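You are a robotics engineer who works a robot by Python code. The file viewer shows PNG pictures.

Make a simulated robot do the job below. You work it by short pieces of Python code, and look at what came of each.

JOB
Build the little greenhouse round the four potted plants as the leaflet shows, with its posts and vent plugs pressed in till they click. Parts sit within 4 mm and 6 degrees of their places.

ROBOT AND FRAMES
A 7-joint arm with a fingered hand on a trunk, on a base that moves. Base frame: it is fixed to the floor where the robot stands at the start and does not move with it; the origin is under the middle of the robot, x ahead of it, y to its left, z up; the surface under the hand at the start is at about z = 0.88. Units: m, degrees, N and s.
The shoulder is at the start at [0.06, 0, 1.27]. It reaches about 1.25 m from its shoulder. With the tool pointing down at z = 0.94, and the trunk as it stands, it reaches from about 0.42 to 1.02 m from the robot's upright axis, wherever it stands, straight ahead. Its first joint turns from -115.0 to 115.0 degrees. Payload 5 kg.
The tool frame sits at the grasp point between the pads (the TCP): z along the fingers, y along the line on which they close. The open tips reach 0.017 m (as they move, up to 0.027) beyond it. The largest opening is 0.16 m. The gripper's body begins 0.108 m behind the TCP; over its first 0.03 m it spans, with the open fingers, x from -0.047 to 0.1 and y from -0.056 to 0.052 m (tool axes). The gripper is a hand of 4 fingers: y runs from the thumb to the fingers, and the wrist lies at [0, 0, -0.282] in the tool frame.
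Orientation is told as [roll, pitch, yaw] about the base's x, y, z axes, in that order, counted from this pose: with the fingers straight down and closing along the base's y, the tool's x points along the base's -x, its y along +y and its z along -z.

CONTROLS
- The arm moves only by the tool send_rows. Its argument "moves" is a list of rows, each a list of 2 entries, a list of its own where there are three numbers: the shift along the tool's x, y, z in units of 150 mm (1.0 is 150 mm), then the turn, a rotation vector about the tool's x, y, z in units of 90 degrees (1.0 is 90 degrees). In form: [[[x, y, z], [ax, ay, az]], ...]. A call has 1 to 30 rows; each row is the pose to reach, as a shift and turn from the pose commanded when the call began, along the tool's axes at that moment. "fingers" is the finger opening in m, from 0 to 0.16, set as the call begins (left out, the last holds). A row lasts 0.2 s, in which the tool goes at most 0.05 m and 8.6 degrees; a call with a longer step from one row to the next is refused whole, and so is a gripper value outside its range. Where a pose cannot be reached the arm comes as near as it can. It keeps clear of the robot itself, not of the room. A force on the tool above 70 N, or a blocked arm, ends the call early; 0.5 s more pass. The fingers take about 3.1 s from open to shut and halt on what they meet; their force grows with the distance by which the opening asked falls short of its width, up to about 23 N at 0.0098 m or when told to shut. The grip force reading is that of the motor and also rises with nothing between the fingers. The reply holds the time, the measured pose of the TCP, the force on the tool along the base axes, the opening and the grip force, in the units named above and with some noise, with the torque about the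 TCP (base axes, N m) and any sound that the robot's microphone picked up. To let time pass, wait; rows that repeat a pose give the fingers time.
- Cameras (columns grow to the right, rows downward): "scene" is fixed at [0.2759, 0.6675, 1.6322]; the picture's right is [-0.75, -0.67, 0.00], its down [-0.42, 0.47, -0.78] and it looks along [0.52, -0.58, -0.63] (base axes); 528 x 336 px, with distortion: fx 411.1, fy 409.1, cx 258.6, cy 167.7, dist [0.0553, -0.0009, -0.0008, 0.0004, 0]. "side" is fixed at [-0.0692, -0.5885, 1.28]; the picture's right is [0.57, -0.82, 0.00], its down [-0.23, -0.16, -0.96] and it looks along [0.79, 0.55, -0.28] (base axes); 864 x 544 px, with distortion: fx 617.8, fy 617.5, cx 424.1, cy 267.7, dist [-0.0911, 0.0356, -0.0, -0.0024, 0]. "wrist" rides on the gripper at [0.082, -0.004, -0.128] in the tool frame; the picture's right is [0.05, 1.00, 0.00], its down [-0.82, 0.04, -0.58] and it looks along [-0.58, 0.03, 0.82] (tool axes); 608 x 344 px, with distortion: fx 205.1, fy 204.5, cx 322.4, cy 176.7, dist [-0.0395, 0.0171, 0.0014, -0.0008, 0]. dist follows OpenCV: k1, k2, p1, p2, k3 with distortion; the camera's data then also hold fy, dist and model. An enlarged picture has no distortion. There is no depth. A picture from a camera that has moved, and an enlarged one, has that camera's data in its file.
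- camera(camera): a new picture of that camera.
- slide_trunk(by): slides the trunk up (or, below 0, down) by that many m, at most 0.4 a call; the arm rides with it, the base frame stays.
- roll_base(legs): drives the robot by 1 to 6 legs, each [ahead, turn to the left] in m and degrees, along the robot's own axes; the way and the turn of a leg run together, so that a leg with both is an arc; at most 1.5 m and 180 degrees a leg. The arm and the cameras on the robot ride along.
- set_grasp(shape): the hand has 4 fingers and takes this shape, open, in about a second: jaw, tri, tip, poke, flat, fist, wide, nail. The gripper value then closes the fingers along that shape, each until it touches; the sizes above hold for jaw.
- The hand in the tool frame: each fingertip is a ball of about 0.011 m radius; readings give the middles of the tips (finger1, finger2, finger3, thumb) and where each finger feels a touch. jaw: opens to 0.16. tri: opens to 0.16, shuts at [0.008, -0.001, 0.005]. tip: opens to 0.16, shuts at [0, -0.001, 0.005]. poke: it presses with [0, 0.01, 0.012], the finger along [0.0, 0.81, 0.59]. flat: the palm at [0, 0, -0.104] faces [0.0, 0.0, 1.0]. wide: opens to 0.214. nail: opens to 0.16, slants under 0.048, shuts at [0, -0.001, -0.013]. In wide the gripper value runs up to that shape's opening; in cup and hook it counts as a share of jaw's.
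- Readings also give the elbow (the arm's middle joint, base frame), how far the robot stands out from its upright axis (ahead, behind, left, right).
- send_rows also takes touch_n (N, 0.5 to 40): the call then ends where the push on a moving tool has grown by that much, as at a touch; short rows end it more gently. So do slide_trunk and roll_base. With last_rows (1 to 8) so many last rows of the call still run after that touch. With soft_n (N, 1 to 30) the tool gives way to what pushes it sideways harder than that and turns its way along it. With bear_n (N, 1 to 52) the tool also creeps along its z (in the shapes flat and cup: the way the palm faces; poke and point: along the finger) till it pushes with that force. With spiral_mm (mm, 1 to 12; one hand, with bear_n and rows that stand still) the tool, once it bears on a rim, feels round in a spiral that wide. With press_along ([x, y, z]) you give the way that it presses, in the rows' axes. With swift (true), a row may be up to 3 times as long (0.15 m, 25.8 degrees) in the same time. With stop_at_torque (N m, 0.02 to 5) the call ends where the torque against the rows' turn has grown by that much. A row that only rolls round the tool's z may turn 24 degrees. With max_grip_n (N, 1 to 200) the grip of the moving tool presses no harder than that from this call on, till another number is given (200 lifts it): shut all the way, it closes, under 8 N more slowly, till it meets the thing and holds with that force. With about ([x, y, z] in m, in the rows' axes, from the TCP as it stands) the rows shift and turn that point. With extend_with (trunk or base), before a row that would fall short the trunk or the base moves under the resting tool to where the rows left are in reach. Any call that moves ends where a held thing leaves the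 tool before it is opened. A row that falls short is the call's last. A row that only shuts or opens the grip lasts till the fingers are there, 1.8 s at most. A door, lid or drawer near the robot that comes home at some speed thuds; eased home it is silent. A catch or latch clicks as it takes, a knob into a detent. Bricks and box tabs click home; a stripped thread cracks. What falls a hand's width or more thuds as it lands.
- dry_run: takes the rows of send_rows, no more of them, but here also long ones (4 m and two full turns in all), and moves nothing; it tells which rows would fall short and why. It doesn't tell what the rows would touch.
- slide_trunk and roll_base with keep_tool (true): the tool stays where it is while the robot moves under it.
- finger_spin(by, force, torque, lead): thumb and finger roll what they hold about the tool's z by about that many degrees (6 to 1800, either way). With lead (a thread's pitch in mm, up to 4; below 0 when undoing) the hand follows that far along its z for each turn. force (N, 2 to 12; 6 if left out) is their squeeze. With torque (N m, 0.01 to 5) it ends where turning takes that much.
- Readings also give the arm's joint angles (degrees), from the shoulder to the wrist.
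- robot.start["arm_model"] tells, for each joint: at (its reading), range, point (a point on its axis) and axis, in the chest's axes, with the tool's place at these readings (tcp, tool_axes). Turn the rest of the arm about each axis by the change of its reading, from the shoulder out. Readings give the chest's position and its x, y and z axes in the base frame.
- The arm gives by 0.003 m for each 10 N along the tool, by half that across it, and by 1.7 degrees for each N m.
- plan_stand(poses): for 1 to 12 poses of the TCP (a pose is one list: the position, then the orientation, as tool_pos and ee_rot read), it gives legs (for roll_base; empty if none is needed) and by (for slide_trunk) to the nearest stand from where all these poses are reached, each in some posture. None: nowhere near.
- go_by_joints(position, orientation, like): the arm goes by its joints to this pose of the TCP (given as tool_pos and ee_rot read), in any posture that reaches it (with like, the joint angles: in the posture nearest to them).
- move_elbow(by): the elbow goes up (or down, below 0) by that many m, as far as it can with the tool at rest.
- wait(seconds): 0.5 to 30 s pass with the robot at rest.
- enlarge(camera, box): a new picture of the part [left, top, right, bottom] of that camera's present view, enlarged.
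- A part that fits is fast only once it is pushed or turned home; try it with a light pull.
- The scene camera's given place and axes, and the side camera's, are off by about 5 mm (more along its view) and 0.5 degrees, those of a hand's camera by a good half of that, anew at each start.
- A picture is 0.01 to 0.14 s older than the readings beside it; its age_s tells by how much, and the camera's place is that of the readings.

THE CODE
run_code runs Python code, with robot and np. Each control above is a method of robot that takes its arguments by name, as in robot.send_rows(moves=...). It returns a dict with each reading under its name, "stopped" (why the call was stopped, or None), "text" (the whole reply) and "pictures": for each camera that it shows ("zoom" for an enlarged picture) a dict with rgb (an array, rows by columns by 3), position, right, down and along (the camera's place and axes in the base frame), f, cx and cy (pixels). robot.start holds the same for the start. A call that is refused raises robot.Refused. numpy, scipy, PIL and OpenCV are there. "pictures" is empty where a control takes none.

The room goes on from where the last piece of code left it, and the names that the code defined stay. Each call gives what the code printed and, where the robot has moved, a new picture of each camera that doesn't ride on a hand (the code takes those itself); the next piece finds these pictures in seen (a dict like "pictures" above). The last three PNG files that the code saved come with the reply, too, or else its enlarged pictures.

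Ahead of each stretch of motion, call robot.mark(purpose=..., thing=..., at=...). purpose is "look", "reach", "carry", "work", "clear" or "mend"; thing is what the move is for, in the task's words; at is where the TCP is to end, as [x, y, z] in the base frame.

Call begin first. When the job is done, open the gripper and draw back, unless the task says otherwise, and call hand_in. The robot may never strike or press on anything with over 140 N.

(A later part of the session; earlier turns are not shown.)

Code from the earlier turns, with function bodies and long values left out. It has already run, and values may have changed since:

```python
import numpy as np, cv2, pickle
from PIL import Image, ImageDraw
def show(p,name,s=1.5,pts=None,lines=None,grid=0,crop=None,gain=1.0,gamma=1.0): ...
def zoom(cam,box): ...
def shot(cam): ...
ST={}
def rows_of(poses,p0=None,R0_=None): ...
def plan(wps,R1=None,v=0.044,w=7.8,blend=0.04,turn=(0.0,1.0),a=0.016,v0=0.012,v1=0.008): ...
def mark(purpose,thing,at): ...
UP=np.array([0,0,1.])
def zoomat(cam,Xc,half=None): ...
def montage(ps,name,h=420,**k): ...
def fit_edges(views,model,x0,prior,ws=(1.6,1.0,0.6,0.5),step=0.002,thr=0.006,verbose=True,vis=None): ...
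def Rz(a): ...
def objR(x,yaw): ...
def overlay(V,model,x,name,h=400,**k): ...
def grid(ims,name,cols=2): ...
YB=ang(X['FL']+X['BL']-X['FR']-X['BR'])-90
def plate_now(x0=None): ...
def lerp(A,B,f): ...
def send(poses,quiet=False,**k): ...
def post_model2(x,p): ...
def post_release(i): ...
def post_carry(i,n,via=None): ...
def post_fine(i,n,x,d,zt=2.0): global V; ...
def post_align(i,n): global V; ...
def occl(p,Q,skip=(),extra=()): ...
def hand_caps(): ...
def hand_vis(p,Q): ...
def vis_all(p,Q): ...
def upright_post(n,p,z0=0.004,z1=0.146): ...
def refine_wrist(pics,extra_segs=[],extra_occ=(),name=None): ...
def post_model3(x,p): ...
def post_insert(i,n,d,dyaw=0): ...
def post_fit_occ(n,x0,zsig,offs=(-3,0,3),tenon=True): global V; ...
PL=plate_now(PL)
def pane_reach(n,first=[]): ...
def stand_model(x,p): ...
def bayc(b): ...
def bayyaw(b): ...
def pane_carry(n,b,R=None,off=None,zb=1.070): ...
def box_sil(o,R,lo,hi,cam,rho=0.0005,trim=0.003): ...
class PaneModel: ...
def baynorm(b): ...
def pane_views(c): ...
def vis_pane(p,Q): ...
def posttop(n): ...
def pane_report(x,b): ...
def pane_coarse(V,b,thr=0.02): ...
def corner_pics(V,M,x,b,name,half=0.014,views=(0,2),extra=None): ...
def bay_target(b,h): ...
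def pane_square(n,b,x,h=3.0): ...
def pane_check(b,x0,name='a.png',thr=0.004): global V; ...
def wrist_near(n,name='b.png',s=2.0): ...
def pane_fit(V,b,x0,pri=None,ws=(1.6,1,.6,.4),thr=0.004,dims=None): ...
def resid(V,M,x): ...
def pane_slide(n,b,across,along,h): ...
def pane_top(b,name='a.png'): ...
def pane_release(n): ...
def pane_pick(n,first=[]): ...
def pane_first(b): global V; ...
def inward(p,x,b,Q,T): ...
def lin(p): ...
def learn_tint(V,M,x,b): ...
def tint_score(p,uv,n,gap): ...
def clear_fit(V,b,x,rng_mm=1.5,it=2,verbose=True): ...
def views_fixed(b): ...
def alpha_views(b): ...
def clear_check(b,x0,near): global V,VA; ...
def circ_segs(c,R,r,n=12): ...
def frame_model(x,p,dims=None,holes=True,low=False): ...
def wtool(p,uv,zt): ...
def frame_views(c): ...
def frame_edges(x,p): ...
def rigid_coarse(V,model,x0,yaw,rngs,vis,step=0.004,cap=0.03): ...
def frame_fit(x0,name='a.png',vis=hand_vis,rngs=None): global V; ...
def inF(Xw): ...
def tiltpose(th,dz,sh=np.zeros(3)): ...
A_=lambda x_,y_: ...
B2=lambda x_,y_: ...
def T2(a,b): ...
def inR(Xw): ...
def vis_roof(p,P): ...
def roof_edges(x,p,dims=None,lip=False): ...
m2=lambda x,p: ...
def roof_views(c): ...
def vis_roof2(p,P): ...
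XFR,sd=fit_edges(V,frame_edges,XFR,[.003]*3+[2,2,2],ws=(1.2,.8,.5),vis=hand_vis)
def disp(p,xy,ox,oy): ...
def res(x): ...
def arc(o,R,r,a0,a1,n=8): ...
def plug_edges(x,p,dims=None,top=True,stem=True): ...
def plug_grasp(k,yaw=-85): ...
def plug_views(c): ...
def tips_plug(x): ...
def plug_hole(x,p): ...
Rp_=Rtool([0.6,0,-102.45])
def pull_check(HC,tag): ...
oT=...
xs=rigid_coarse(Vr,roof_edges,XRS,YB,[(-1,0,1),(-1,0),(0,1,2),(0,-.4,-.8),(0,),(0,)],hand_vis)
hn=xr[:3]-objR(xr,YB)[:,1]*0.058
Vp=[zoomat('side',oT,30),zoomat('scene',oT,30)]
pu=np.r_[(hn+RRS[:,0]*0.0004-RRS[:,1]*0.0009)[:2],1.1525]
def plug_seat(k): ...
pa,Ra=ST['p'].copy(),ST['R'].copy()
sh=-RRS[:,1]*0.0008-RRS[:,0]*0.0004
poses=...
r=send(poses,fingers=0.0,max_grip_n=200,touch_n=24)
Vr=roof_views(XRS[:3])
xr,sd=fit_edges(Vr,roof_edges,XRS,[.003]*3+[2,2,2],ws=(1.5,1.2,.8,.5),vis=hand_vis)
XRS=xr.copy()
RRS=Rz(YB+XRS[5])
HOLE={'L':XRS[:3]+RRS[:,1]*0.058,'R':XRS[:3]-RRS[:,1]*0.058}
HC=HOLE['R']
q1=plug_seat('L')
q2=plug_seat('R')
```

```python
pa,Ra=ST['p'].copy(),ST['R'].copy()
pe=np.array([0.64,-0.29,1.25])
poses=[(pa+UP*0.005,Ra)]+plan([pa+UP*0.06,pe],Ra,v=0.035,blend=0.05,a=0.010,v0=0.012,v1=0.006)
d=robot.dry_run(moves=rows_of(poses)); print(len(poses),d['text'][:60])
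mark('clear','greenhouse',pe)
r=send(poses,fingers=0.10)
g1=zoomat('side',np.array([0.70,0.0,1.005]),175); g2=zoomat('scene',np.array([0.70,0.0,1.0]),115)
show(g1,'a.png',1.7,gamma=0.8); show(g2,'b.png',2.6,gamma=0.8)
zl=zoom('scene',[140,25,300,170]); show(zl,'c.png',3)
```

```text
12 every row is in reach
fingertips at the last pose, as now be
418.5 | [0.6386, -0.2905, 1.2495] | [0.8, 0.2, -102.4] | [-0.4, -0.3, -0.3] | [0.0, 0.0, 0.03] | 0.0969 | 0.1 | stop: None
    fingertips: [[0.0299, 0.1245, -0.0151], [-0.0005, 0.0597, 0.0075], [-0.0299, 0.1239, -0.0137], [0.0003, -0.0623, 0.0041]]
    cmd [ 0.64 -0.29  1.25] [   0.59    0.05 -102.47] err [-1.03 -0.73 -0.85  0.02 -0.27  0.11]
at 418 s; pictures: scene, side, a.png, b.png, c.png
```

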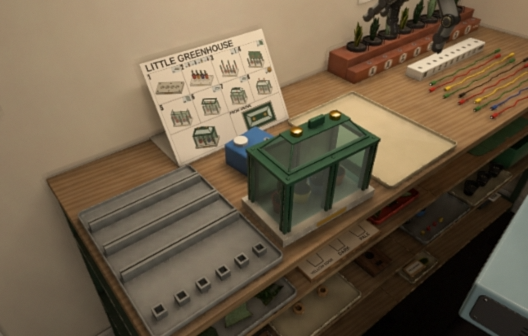

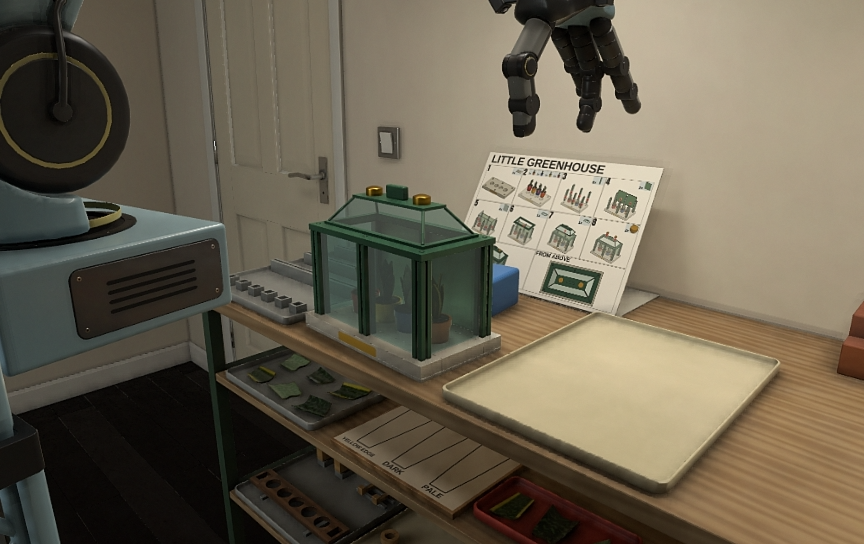

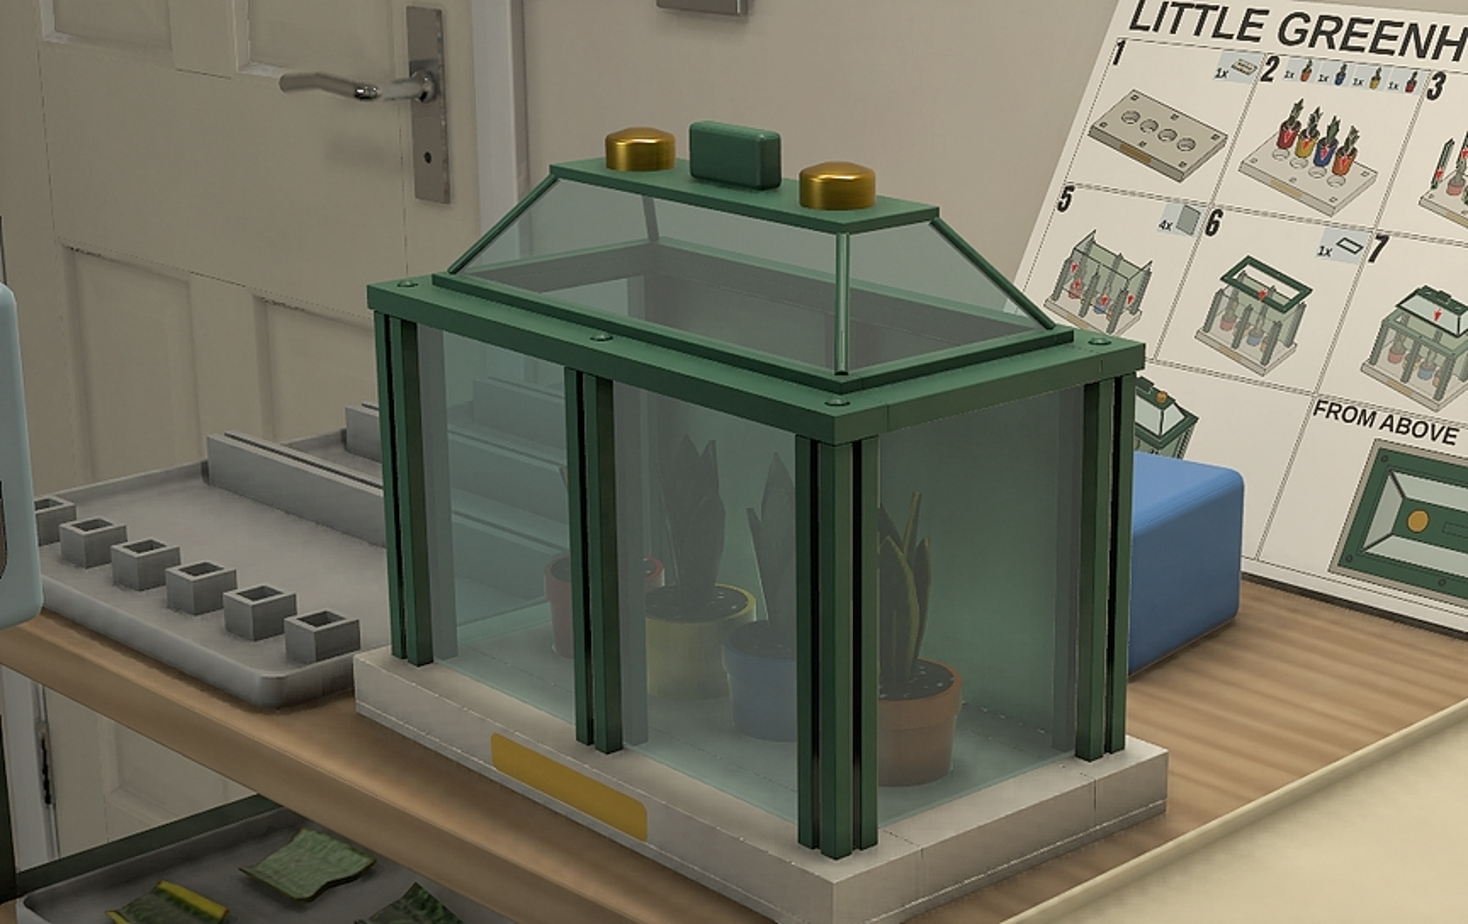

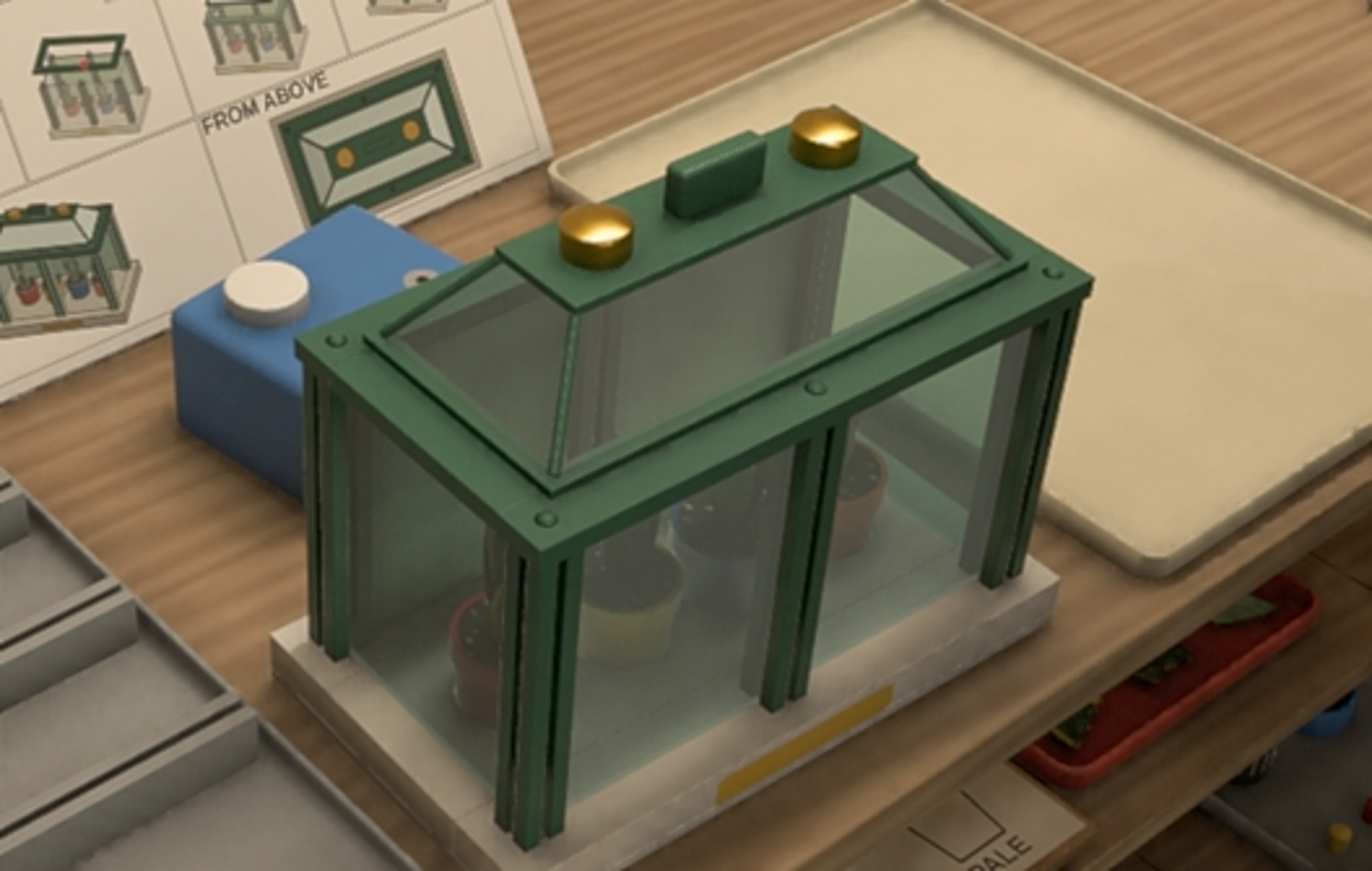

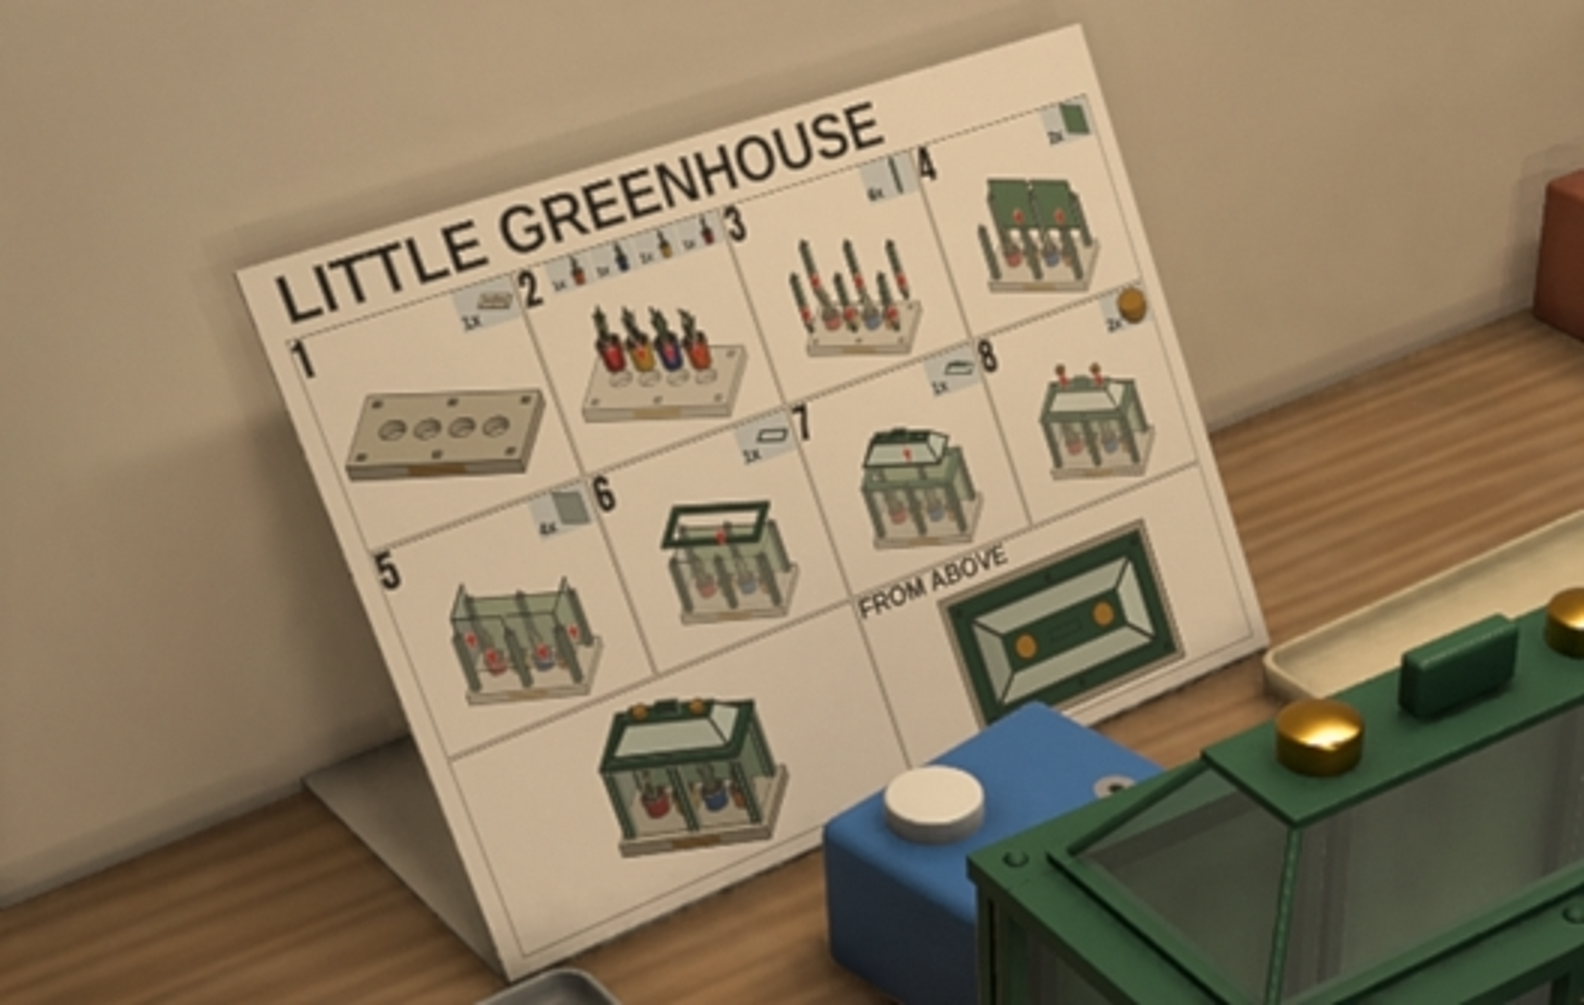

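```python
try: print('plate',plate_now(PL))
except Exception as e: print('plate_now',e)
V=frame_views(XFR[:3])
def frame_outer(x,p):
    S=frame_edges(x,p); R=objR(x,YB)
    return [s for s in S if (lambda m: abs(m[0])>0.07 or abs(m[1])>0.136)(R.T@((s[0]+s[1])/2-x[:3])) and not ((R.T@((s[0]+s[1])/2-x[:3]))[0]>0.07)]
xf,sd=fit_edges(V,frame_outer,XFR,[.003]*3+[2,2,2],ws=(1.2,.8,.5),vis=hand_vis)
print('frame off mm',((xf[:2]-PL[:2])*1000).round(2),'z',xf[2].round(4),'tilt',xf[3:5].round(2),'yaw',round(xf[5]+YB-PL[3],2))
Vr=roof_views(XRS[:3])
xr,sd=fit_edges(Vr,roof_edges,XRS,[.003]*3+[2,2,2],ws=(1.2,.8,.5),vis=hand_vis)
print('roof off mm',((xr[:2]-PL[:2])*1000).round(2),'z',xr[2].round(4),'tilt',xr[3:5].round(2),'yaw',round(xr[5]+YB-PL[3],2))
XRS=xr.copy(); RRS=Rz(YB+XRS[5]); HOLE={'L':XRS[:3]+RRS[:,1]*0.058,'R':XRS[:3]-RRS[:,1]*0.058}
q1=plug_seat('L'); q2=plug_seat('R')
for cam,nm,s in (('scene','a.png',1.5),('side','b.png',1.0)):
    a=robot.start['pictures'][cam]['rgb']; b=shot(cam)['rgb']
    im=Image.fromarray(np.hstack([a,b]).astype(np.uint8)); im.resize((int(im.width*s),int(im.height*s)),Image.LANCZOS).save(nm)
a=robot.start['pictures']['scene']['rgb'].astype(float); b=shot('scene')['rgb'].astype(float)
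dd=np.clip(np.abs(a/a.mean()-b/b.mean()).mean(2)*400,0,255).astype(np.uint8); Image.fromarray(dd).resize((1320,840)).save('c.png')
```

```text
fit: n [319, 370] med|r| mm 0.128 inl 0.79
    plate shift mm [-0.43  0.06 -0.12] deg -0.17
plate [  0.7003   0.0001   0.9042 -12.8555   0.009    0.086    0.152 ]
    fit: n [408, 393, 241, 184] med|r| mm 0.086 inl 0.91
frame off mm [ 0.49 -0.06] z 1.0647 tilt [ 0.05 -0.03] yaw 0.02
    fit: n [617, 378, 312] med|r| mm 0.058 inl 0.95
roof off mm [ 0.76 -0.67] z 1.1143 tilt [-0.   -0.03] yaw 0.12
    fit: n [78, 118] med|r| mm 0.073 inl 0.99
L plug from seat mm [-0.24  0.08  0.14]
    fit: n [78, 118] med|r| mm 0.075 inl 0.98
R plug from seat mm [-0.37  0.12  0.13]
at 418 s; pictures: a.png, b.png, c.png
```

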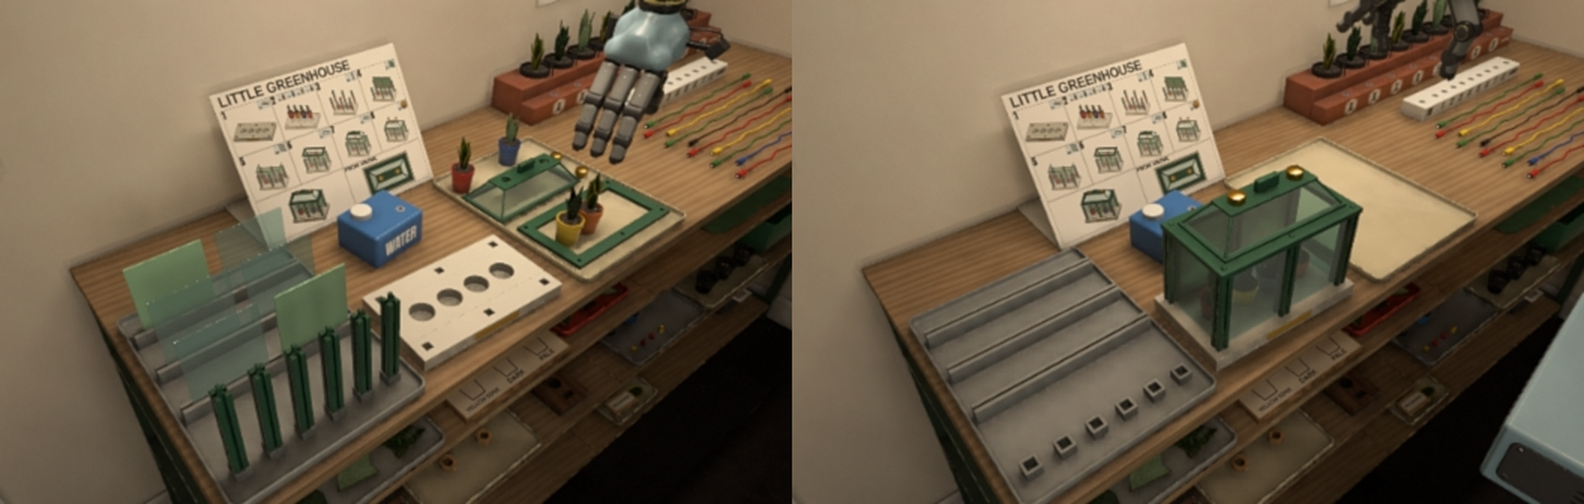

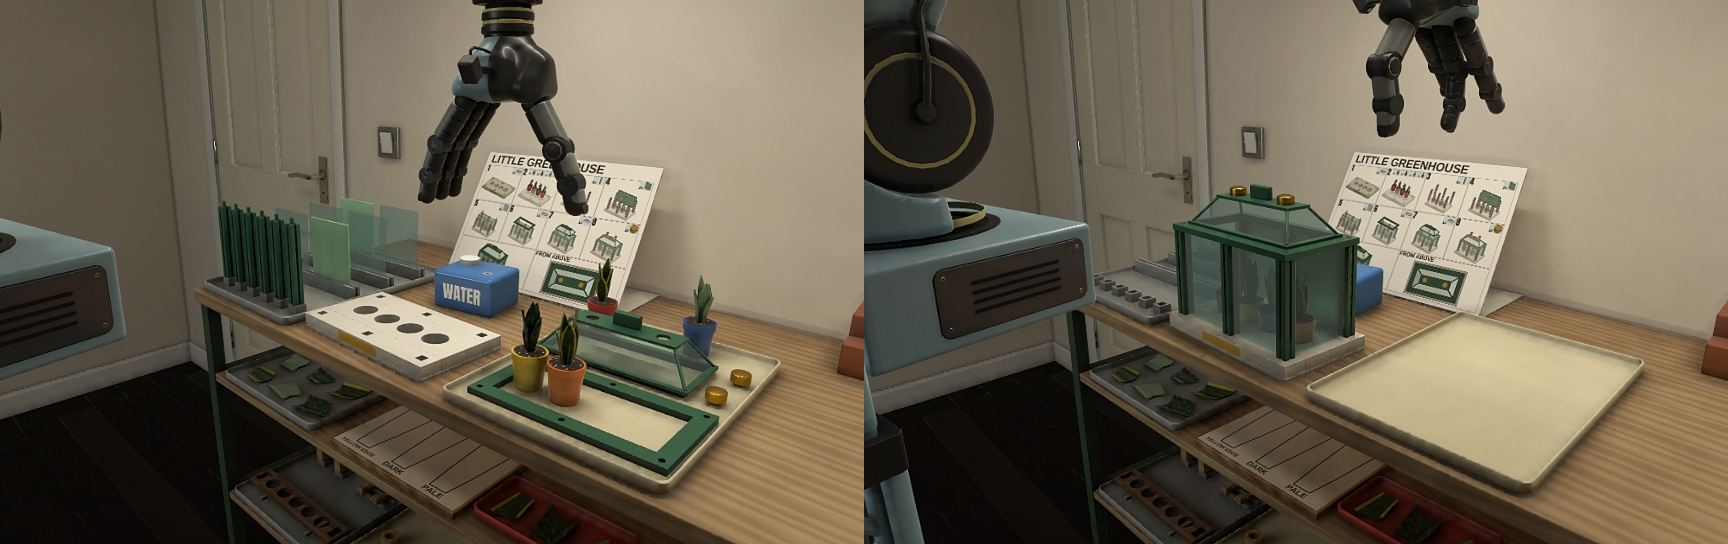

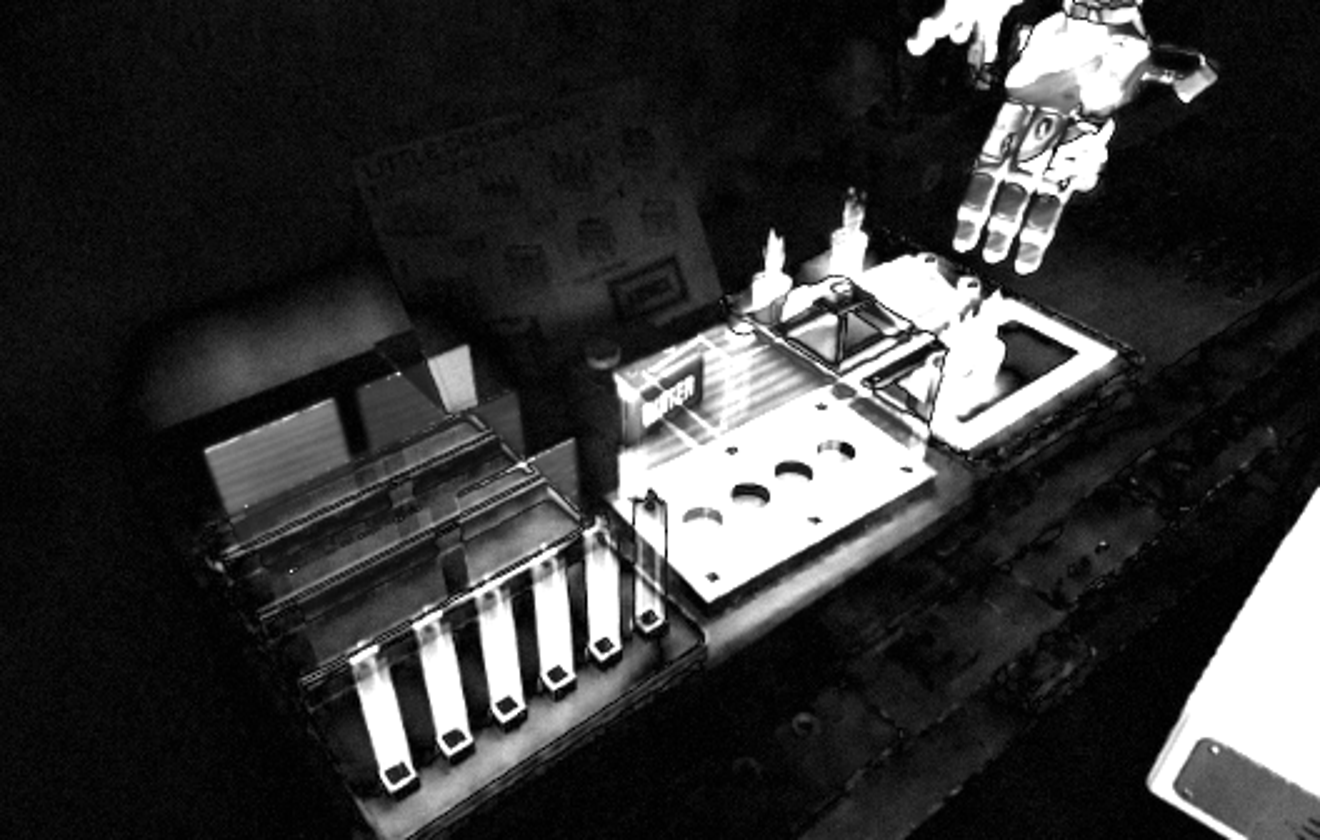

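Request:
hand_in()

```text
Handed in.
```

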